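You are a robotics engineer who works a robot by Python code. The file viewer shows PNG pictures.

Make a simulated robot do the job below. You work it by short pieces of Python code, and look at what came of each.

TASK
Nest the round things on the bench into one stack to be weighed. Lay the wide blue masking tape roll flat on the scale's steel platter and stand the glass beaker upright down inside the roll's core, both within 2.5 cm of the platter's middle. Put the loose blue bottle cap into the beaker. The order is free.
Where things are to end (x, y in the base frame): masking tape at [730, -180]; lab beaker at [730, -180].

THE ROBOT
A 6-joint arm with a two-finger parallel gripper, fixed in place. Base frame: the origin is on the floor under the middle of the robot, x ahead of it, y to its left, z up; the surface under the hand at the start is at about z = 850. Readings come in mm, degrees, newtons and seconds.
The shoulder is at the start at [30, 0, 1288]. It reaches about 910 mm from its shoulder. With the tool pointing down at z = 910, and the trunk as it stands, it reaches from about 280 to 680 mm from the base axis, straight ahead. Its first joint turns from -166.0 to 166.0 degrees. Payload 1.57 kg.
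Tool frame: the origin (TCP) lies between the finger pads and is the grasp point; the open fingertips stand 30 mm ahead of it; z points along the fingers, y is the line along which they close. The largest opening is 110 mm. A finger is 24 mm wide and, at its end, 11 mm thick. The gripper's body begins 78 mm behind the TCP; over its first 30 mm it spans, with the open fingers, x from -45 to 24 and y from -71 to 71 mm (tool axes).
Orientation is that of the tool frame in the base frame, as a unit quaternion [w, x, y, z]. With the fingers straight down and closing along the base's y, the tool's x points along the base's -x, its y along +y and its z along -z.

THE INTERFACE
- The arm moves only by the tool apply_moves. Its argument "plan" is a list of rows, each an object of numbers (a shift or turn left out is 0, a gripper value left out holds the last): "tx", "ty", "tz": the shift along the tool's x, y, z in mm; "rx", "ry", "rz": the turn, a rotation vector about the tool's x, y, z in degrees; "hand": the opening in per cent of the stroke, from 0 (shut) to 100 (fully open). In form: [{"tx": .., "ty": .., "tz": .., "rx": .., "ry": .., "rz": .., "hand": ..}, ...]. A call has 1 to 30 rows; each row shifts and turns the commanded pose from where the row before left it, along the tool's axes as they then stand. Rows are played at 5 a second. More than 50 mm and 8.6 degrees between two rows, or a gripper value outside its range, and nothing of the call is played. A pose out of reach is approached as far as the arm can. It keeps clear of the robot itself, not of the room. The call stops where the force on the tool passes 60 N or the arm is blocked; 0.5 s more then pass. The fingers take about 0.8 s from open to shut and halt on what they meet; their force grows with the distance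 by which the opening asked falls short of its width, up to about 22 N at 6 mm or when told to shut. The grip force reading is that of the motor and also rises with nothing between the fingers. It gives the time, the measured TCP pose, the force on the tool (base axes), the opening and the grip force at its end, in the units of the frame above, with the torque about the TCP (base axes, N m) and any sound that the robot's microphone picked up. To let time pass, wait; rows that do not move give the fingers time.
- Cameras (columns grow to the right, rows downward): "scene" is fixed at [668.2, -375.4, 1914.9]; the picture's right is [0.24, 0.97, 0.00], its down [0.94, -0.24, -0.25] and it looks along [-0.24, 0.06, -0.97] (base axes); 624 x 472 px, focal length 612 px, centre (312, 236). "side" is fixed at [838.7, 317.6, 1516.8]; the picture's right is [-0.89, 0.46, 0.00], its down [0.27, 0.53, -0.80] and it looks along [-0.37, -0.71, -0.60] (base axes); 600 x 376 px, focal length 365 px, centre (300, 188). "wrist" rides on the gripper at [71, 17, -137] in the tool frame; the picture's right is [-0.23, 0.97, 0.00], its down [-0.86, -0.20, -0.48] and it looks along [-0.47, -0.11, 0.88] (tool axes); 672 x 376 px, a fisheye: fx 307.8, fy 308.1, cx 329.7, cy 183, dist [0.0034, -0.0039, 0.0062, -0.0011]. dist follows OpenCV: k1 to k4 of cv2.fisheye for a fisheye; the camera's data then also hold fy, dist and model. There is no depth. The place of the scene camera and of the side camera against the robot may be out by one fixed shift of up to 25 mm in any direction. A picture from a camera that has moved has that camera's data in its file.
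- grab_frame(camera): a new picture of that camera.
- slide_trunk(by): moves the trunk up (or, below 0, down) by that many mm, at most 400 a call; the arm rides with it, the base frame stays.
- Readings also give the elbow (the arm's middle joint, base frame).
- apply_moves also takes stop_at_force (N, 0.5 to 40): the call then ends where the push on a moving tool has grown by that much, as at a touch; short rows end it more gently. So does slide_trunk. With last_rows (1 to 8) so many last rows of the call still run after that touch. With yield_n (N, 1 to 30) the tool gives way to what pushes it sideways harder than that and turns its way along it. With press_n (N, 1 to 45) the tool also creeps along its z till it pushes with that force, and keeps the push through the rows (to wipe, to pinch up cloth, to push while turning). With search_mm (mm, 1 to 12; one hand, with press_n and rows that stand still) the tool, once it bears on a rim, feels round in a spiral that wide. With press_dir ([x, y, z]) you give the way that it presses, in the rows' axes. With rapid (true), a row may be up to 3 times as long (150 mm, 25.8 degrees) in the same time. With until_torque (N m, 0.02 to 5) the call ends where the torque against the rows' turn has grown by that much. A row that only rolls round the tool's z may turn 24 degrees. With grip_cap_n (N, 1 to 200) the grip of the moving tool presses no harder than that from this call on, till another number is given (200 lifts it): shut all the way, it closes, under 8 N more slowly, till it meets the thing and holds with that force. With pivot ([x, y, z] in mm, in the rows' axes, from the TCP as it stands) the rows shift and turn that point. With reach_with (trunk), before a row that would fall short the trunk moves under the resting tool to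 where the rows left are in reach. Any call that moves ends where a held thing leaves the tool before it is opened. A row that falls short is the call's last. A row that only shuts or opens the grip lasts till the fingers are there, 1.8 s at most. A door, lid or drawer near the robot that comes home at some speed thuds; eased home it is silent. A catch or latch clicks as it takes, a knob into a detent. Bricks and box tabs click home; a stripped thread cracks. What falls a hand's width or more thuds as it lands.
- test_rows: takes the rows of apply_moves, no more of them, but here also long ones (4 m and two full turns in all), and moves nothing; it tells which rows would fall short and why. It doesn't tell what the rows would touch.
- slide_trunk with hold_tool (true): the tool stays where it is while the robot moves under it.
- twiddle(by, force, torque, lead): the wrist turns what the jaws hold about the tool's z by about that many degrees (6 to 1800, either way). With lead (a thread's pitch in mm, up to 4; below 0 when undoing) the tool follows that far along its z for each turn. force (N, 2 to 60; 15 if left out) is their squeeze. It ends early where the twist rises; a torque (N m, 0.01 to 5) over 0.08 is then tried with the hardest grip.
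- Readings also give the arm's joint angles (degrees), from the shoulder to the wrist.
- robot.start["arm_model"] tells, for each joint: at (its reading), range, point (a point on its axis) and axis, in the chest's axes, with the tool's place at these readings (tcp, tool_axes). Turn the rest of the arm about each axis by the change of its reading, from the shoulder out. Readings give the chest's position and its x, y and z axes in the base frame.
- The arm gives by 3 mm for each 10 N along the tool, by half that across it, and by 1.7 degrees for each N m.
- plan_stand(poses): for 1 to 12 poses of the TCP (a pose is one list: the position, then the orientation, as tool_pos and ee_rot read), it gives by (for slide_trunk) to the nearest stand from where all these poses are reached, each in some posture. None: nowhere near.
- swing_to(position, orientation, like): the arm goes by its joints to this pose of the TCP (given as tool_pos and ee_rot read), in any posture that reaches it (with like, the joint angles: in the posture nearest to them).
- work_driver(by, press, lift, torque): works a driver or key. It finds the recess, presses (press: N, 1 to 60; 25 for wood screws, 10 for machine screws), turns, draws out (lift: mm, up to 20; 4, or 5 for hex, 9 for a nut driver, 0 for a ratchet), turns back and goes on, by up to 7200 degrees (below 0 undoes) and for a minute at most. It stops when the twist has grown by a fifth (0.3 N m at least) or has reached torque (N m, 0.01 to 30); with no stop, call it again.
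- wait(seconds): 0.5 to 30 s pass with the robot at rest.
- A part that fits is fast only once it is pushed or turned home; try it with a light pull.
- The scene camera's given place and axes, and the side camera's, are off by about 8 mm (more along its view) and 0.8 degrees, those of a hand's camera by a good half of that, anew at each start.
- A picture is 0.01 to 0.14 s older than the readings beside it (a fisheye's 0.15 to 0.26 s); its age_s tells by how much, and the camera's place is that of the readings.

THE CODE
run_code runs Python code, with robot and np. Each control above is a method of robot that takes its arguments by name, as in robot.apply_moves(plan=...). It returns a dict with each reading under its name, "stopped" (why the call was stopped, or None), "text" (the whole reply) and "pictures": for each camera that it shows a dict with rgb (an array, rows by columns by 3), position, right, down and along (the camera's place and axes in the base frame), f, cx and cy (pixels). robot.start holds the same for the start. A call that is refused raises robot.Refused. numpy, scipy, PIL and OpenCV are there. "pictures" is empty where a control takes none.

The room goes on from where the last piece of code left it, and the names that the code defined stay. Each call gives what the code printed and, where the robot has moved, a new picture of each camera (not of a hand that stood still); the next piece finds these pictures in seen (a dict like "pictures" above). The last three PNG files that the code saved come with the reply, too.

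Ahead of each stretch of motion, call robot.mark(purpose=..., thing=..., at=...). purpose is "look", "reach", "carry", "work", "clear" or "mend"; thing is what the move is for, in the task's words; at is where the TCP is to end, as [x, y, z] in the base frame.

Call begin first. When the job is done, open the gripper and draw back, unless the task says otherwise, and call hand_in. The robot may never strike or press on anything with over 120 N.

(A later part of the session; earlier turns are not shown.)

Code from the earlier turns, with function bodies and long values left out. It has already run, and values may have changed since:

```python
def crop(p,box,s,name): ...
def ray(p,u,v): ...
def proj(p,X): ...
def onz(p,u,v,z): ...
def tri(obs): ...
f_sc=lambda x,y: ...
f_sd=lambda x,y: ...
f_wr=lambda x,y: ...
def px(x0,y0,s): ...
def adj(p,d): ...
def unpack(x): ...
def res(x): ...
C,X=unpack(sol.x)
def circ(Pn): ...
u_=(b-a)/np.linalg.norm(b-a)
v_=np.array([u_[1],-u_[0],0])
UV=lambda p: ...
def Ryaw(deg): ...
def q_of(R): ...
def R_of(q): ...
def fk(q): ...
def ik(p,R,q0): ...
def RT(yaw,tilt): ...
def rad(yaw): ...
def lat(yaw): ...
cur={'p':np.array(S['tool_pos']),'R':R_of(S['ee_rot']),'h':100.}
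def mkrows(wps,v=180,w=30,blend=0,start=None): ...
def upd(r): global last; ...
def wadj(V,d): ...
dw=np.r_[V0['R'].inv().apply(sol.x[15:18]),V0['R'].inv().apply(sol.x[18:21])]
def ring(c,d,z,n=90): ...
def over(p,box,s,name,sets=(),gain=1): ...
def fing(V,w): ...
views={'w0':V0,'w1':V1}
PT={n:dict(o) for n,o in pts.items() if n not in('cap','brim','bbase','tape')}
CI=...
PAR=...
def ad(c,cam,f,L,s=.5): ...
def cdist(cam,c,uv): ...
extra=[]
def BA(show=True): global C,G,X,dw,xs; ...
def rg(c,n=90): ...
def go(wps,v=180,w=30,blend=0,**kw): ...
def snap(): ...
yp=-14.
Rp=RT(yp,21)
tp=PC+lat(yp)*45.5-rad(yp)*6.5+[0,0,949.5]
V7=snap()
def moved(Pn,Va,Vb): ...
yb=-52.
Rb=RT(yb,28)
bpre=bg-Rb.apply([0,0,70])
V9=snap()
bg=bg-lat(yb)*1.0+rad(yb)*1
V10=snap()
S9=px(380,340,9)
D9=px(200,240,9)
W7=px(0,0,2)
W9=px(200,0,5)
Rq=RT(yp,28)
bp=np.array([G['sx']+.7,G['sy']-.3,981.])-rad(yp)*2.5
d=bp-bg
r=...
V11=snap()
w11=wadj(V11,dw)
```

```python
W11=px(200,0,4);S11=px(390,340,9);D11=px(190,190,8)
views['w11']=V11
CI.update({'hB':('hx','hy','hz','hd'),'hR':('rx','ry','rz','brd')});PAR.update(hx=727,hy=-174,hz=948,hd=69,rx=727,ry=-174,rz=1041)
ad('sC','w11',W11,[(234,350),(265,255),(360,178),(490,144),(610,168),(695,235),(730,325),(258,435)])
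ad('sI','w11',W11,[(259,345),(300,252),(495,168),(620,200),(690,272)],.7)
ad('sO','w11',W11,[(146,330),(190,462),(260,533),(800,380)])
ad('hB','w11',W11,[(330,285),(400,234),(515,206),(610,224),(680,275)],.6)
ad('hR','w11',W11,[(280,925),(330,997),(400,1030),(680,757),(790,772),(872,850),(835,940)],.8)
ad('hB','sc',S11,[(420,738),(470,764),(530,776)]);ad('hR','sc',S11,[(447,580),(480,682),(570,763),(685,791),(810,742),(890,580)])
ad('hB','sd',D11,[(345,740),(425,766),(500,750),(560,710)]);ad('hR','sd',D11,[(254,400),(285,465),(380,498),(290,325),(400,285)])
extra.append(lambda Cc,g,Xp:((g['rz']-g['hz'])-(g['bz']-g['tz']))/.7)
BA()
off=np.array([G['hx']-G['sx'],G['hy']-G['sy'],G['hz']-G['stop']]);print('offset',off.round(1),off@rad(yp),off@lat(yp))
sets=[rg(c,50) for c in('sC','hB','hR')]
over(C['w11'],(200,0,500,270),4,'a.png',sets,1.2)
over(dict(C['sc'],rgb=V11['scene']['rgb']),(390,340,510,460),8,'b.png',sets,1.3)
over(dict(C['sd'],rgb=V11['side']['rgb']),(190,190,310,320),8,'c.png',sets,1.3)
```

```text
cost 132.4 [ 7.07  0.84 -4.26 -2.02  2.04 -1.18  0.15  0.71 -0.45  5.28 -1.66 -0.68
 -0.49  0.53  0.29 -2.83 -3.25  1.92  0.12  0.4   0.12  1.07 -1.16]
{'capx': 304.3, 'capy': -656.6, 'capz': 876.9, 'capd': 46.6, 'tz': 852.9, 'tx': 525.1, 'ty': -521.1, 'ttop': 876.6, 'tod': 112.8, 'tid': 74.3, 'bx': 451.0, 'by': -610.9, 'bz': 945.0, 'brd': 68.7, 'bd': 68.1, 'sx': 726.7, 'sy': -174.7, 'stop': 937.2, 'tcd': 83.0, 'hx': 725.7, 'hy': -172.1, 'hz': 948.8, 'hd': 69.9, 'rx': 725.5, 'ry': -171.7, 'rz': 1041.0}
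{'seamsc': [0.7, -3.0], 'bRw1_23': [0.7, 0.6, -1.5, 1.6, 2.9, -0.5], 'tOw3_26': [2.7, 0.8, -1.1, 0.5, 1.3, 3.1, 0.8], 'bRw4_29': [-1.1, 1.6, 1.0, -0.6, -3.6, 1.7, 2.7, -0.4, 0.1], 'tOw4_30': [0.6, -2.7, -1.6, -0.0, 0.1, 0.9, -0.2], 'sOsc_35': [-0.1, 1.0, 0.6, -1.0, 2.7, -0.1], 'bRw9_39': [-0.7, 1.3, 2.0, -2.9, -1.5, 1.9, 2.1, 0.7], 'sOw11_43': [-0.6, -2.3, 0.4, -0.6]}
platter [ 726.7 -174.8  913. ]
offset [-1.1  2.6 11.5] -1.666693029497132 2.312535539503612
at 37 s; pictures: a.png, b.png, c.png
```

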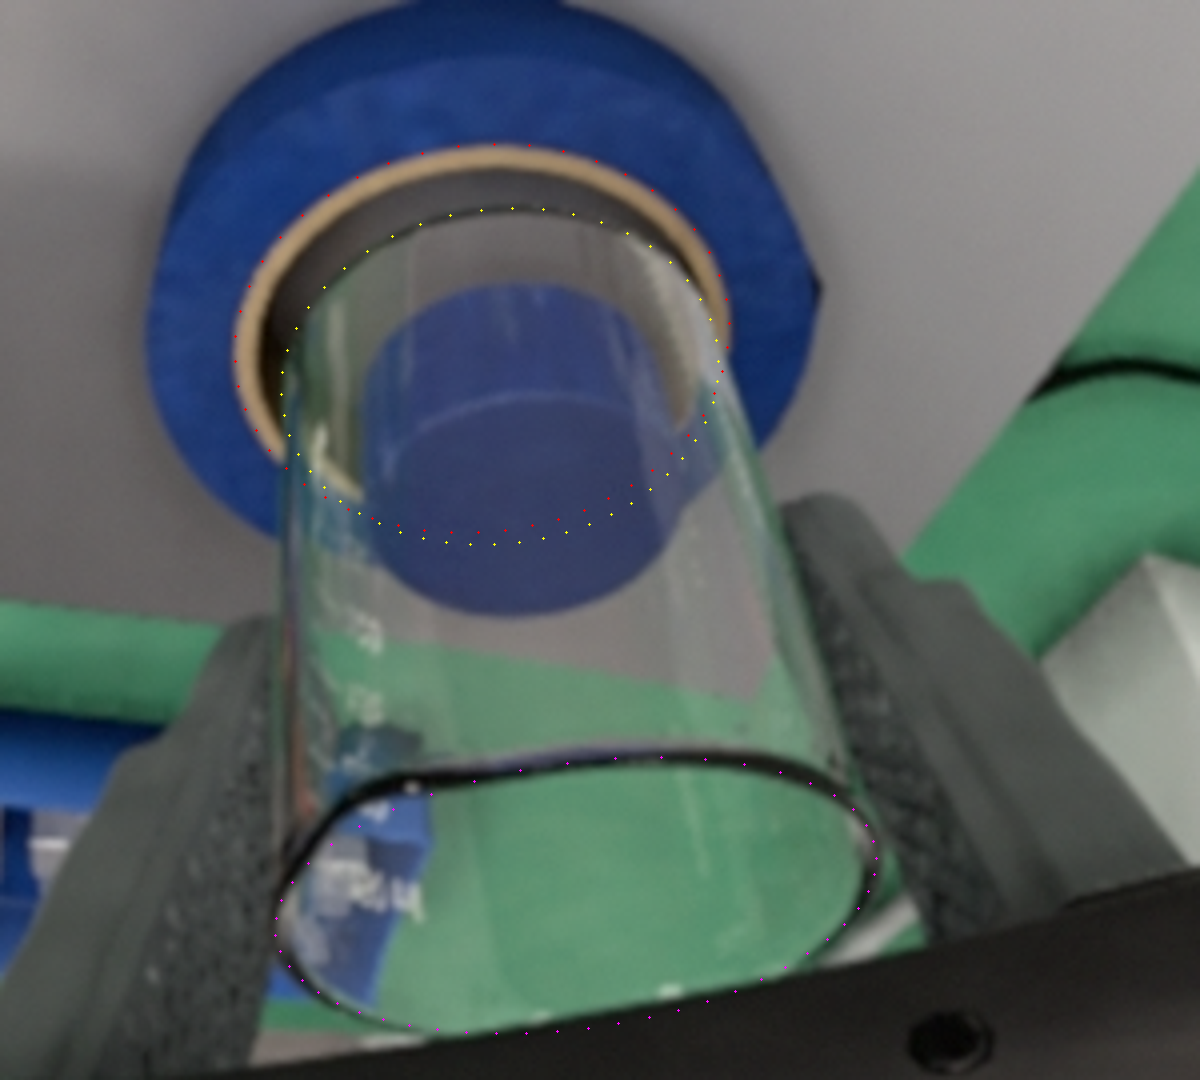

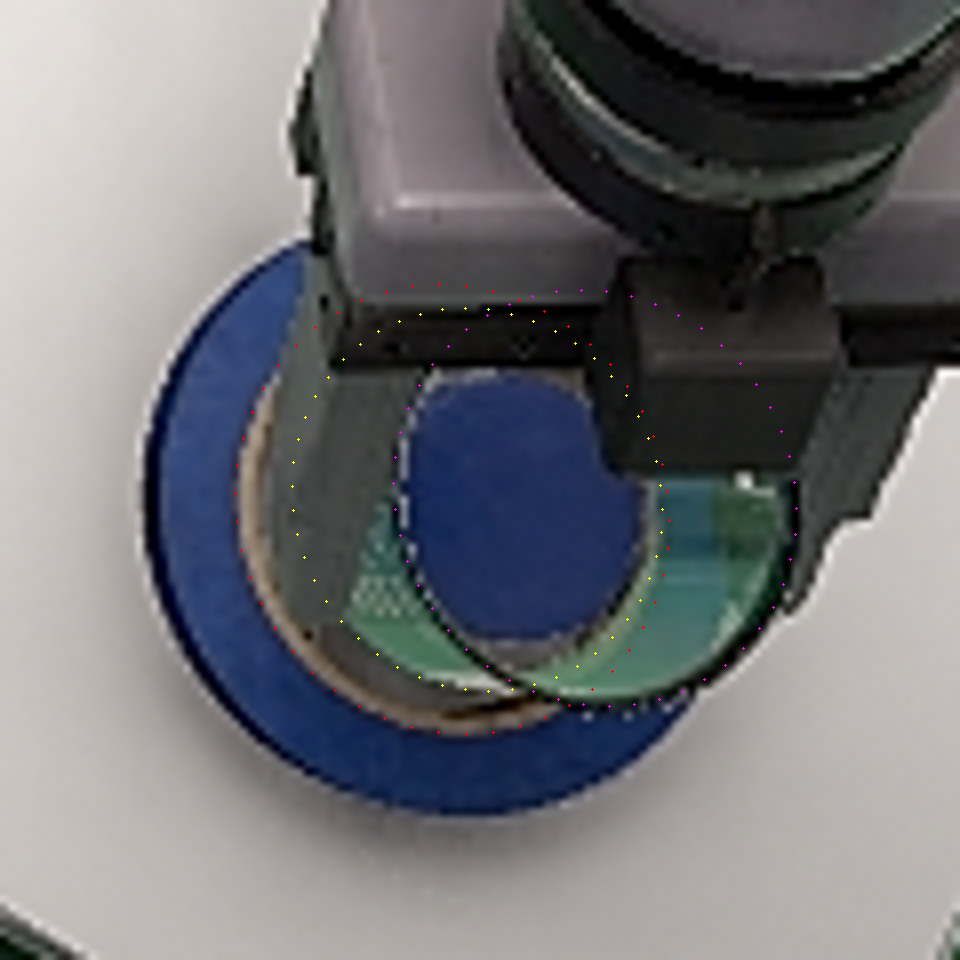

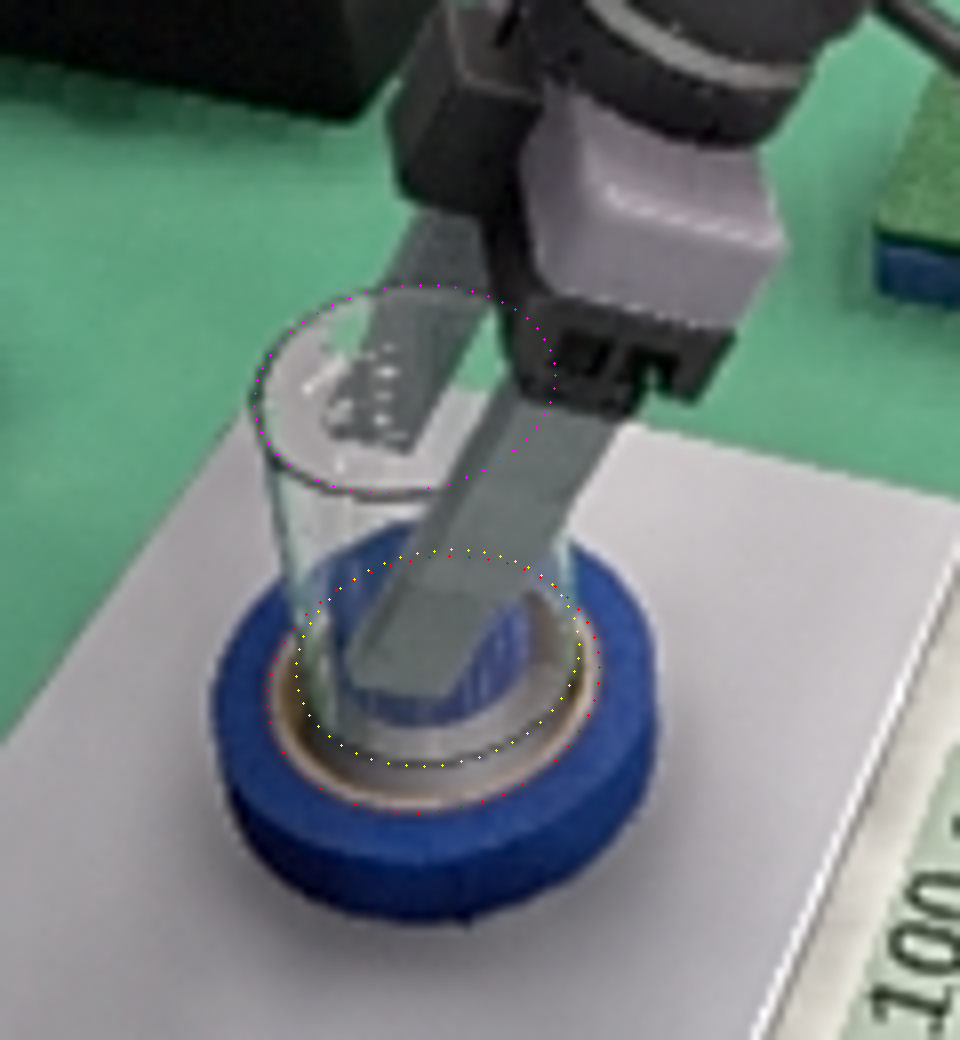

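```python
bq=np.r_[bp[:2]-off[:2],0]
r=go([(bq+[0,0,1010.5],Rq),(bq+[0,0,975.5],Rq)],v=14,stop_at_force=3)
V12=snap()
over(wadj(V12,dw),(200,0,500,270),4,'a.png',[],1.2)
crop(V12['scene'],(390,340,510,460),8,'b.png');crop(V12['side'],(190,200,340,340),7,'c.png')
```

```text
{'stopped': "stopped in row 15: the force on the tool changed by as much as was asked; the commanded pose now lies on the row's line, as far along as the tool got", 'time': 40.2, 'tool_pos': [723.8, -174.2, 981.6], 'force': [0.3, 0.0, 0.5], 'ft_torque': [0.0, -0.04, 0.01], 'grip_width': 70.2, 'gripper_force': 13.3, 'joint angles': [14.1, 54.1, 0.0, 61.6, -11.2, 41.9, -10.6]} ["stopped in row 15: the force on the tool changed by as much as was asked; the commanded pose now lies on the row's line, as far along as the tool got"]
err [-1.8  2.4  6.1] [-0.27 -0.07 -0.15]
at 40 s; pictures: scene, wrist, side, a.png, b.png, c.png
```

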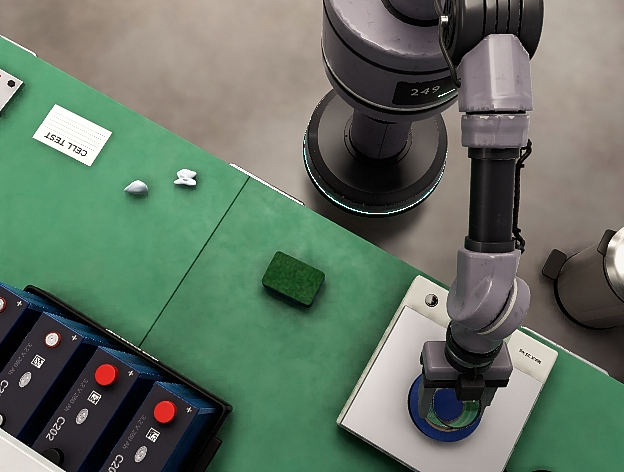

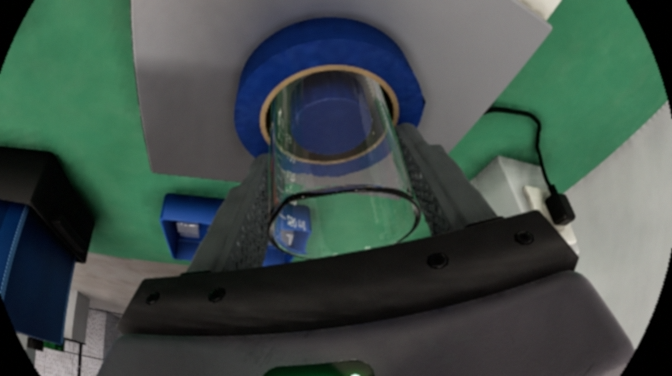

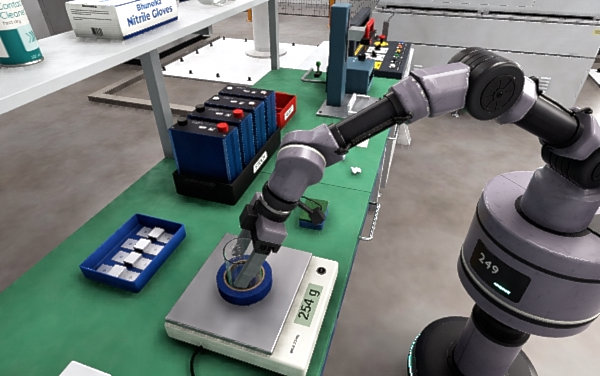

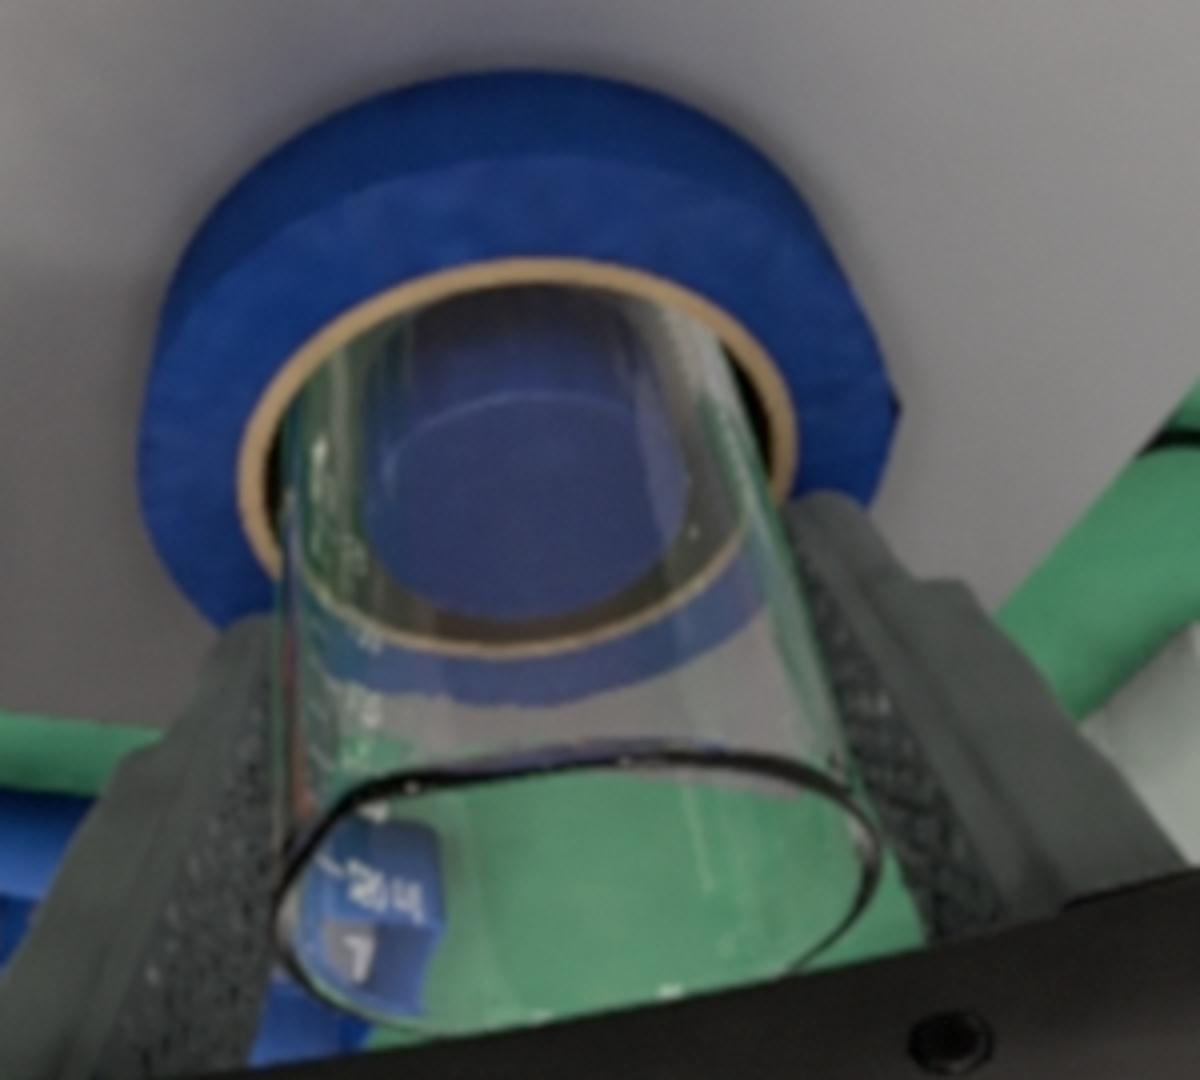

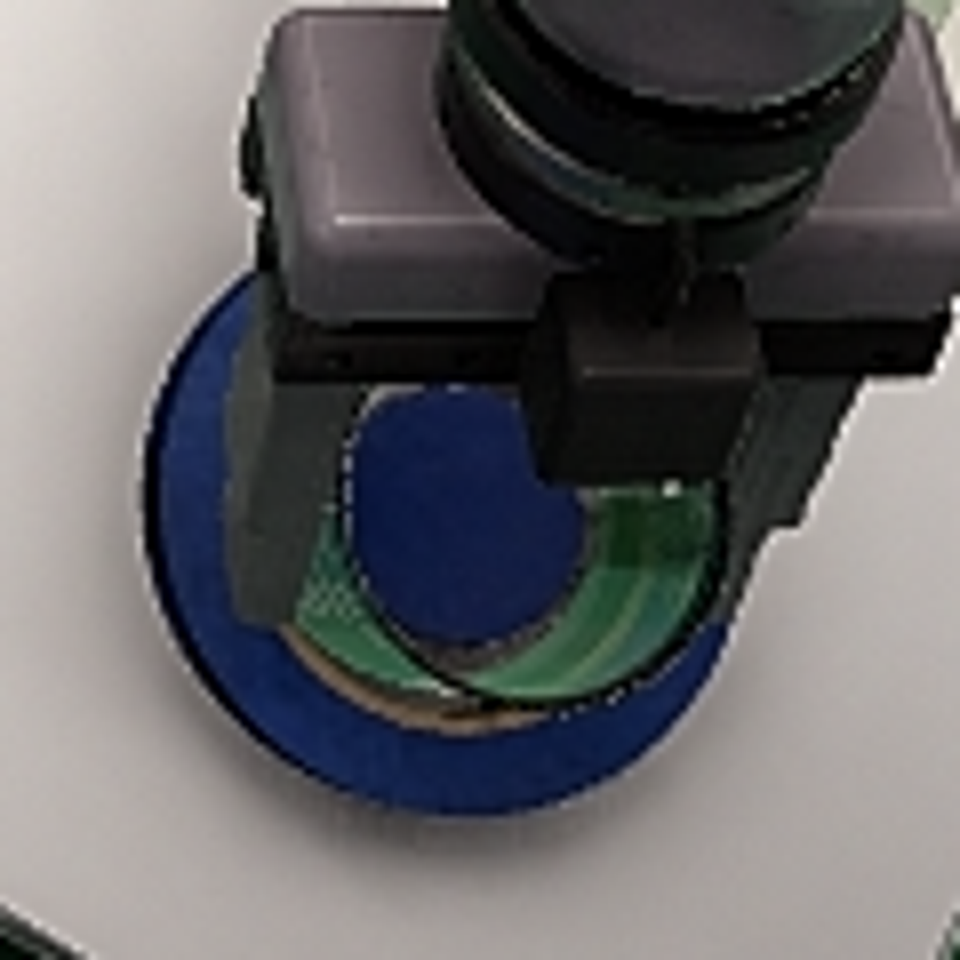

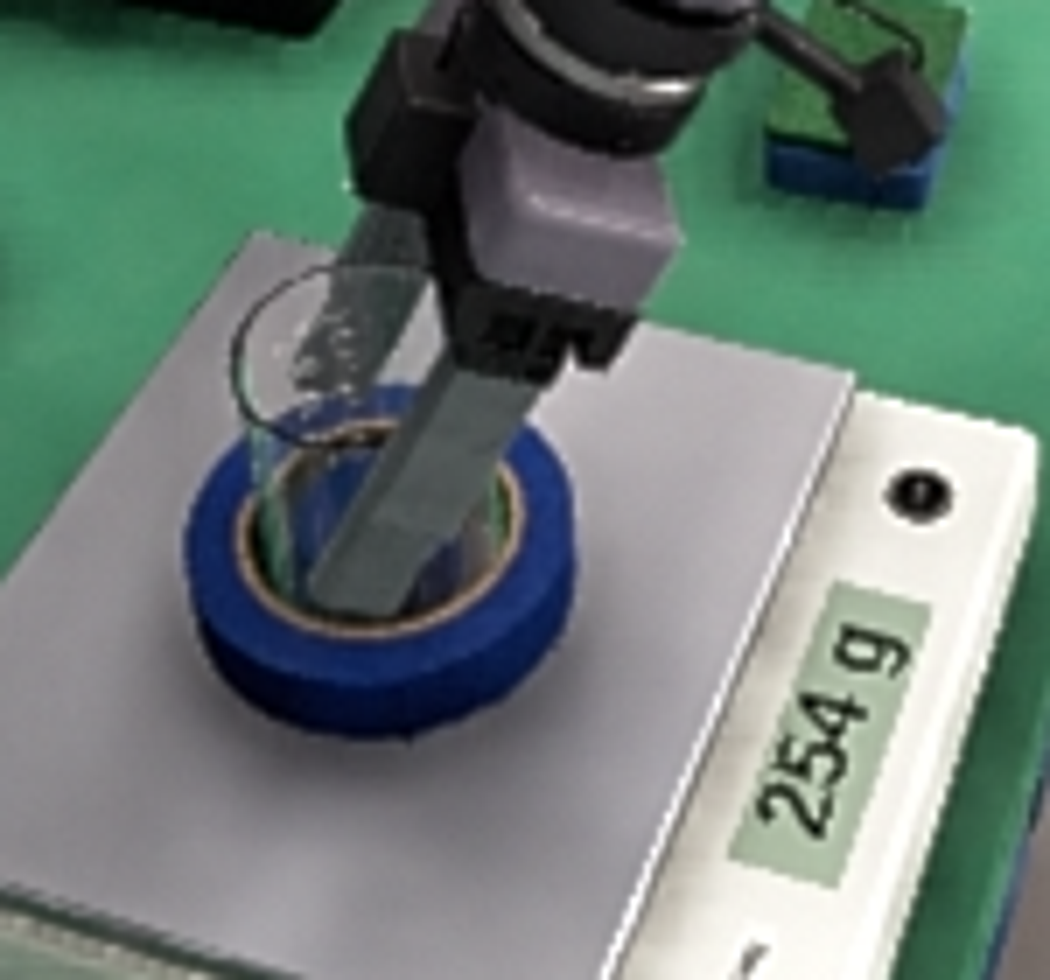

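```python
cur['p']=bq+[0,0,981.5];cur['R']=Rq
end=cur['p']-Rq.apply([0,0,190])
robot.mark(purpose='clear',thing='glass beaker',at=[float(a) for a in end.round()])
r=robot.apply_moves(plan=[{'hand':92}]);cur['h']=92
r=go([(end,Rq,100)],v=160)
V13=snap()
sets=[ring([G['sx'],G['sy']],83,G['stop'],40),ring([G['sx'],G['sy']],69,913.5+92.3,40)]
over(wadj(V13,dw),(240,40,440,220),5,'a.png',sets,1.2)
over(dict(C['sc'],rgb=V13['scene']['rgb']),(390,340,510,460),8,'b.png',sets,1.2)
over(dict(C['sd'],rgb=V13['side']['rgb']),(190,200,340,340),7,'c.png',sets,1.2)
```

```text
{'stopped': None, 'time': 43.1, 'tool_pos': [635.7, -153.4, 1150.6], 'force': [0.4, 0.2, 0.3], 'ft_torque': [0.02, 0.0, 0.01], 'grip_width': 109.9, 'gripper_force': 0.1, 'joint angles': [14.2, 28.4, 0.0, 77.0, -14.5, 53.9, -14.3]} []
err [-3.3  1.6  1.3] [-0.31 -0.2  -0.05]
at 43 s; pictures: scene, wrist, side, a.png, b.png, c.png
```

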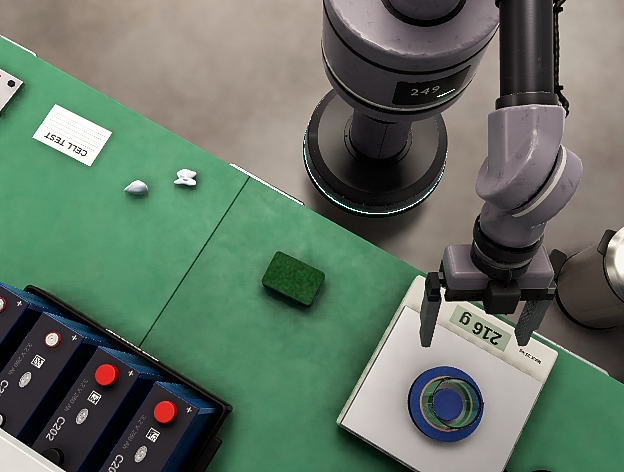

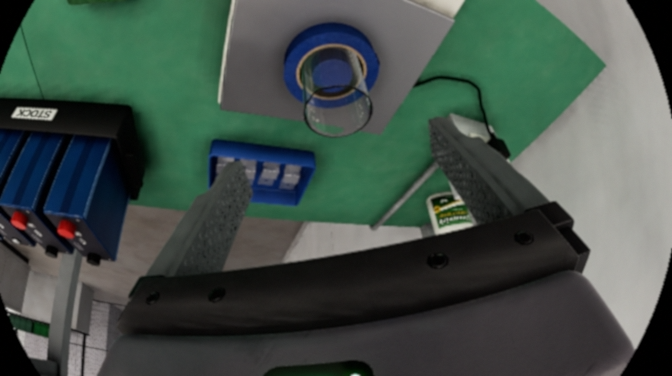

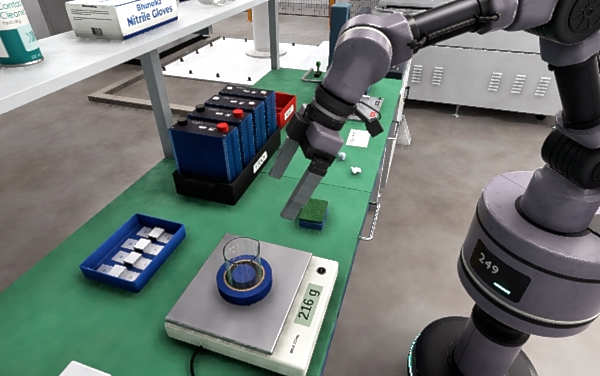

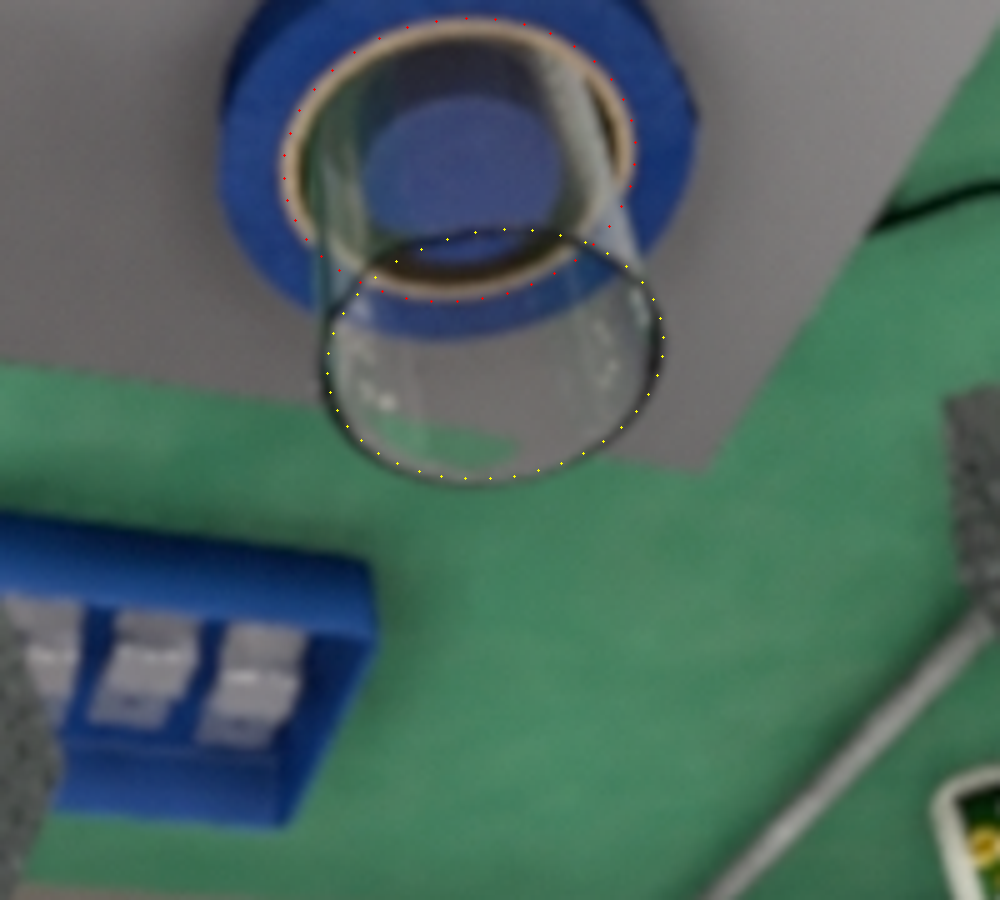

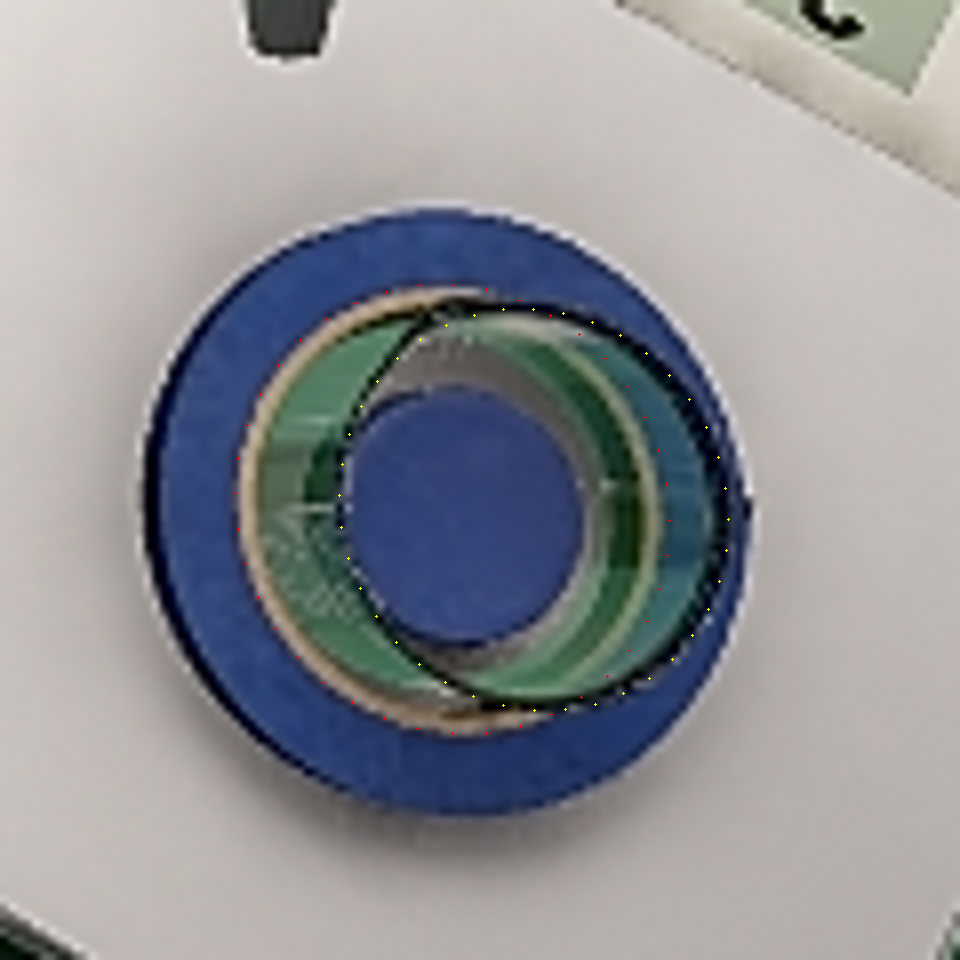

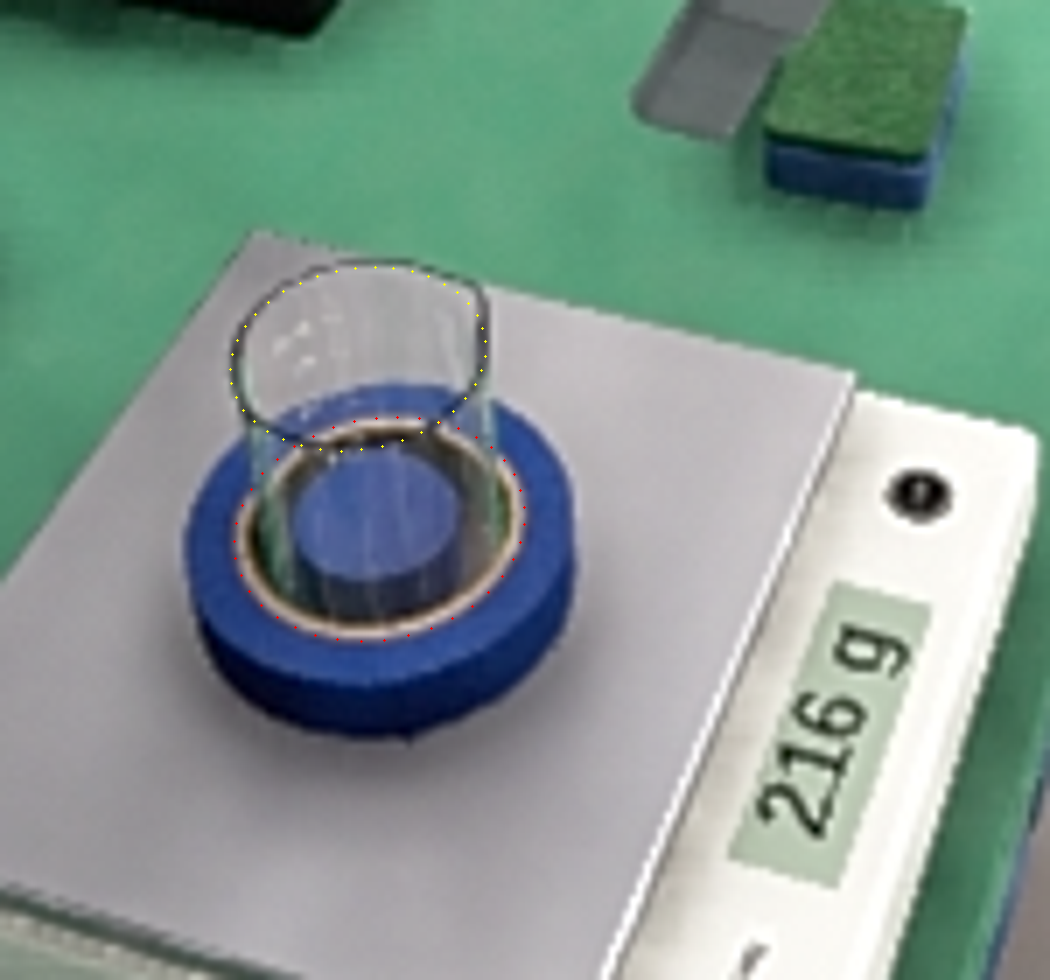

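Request:
hand_in()

```text
Handed in.
```

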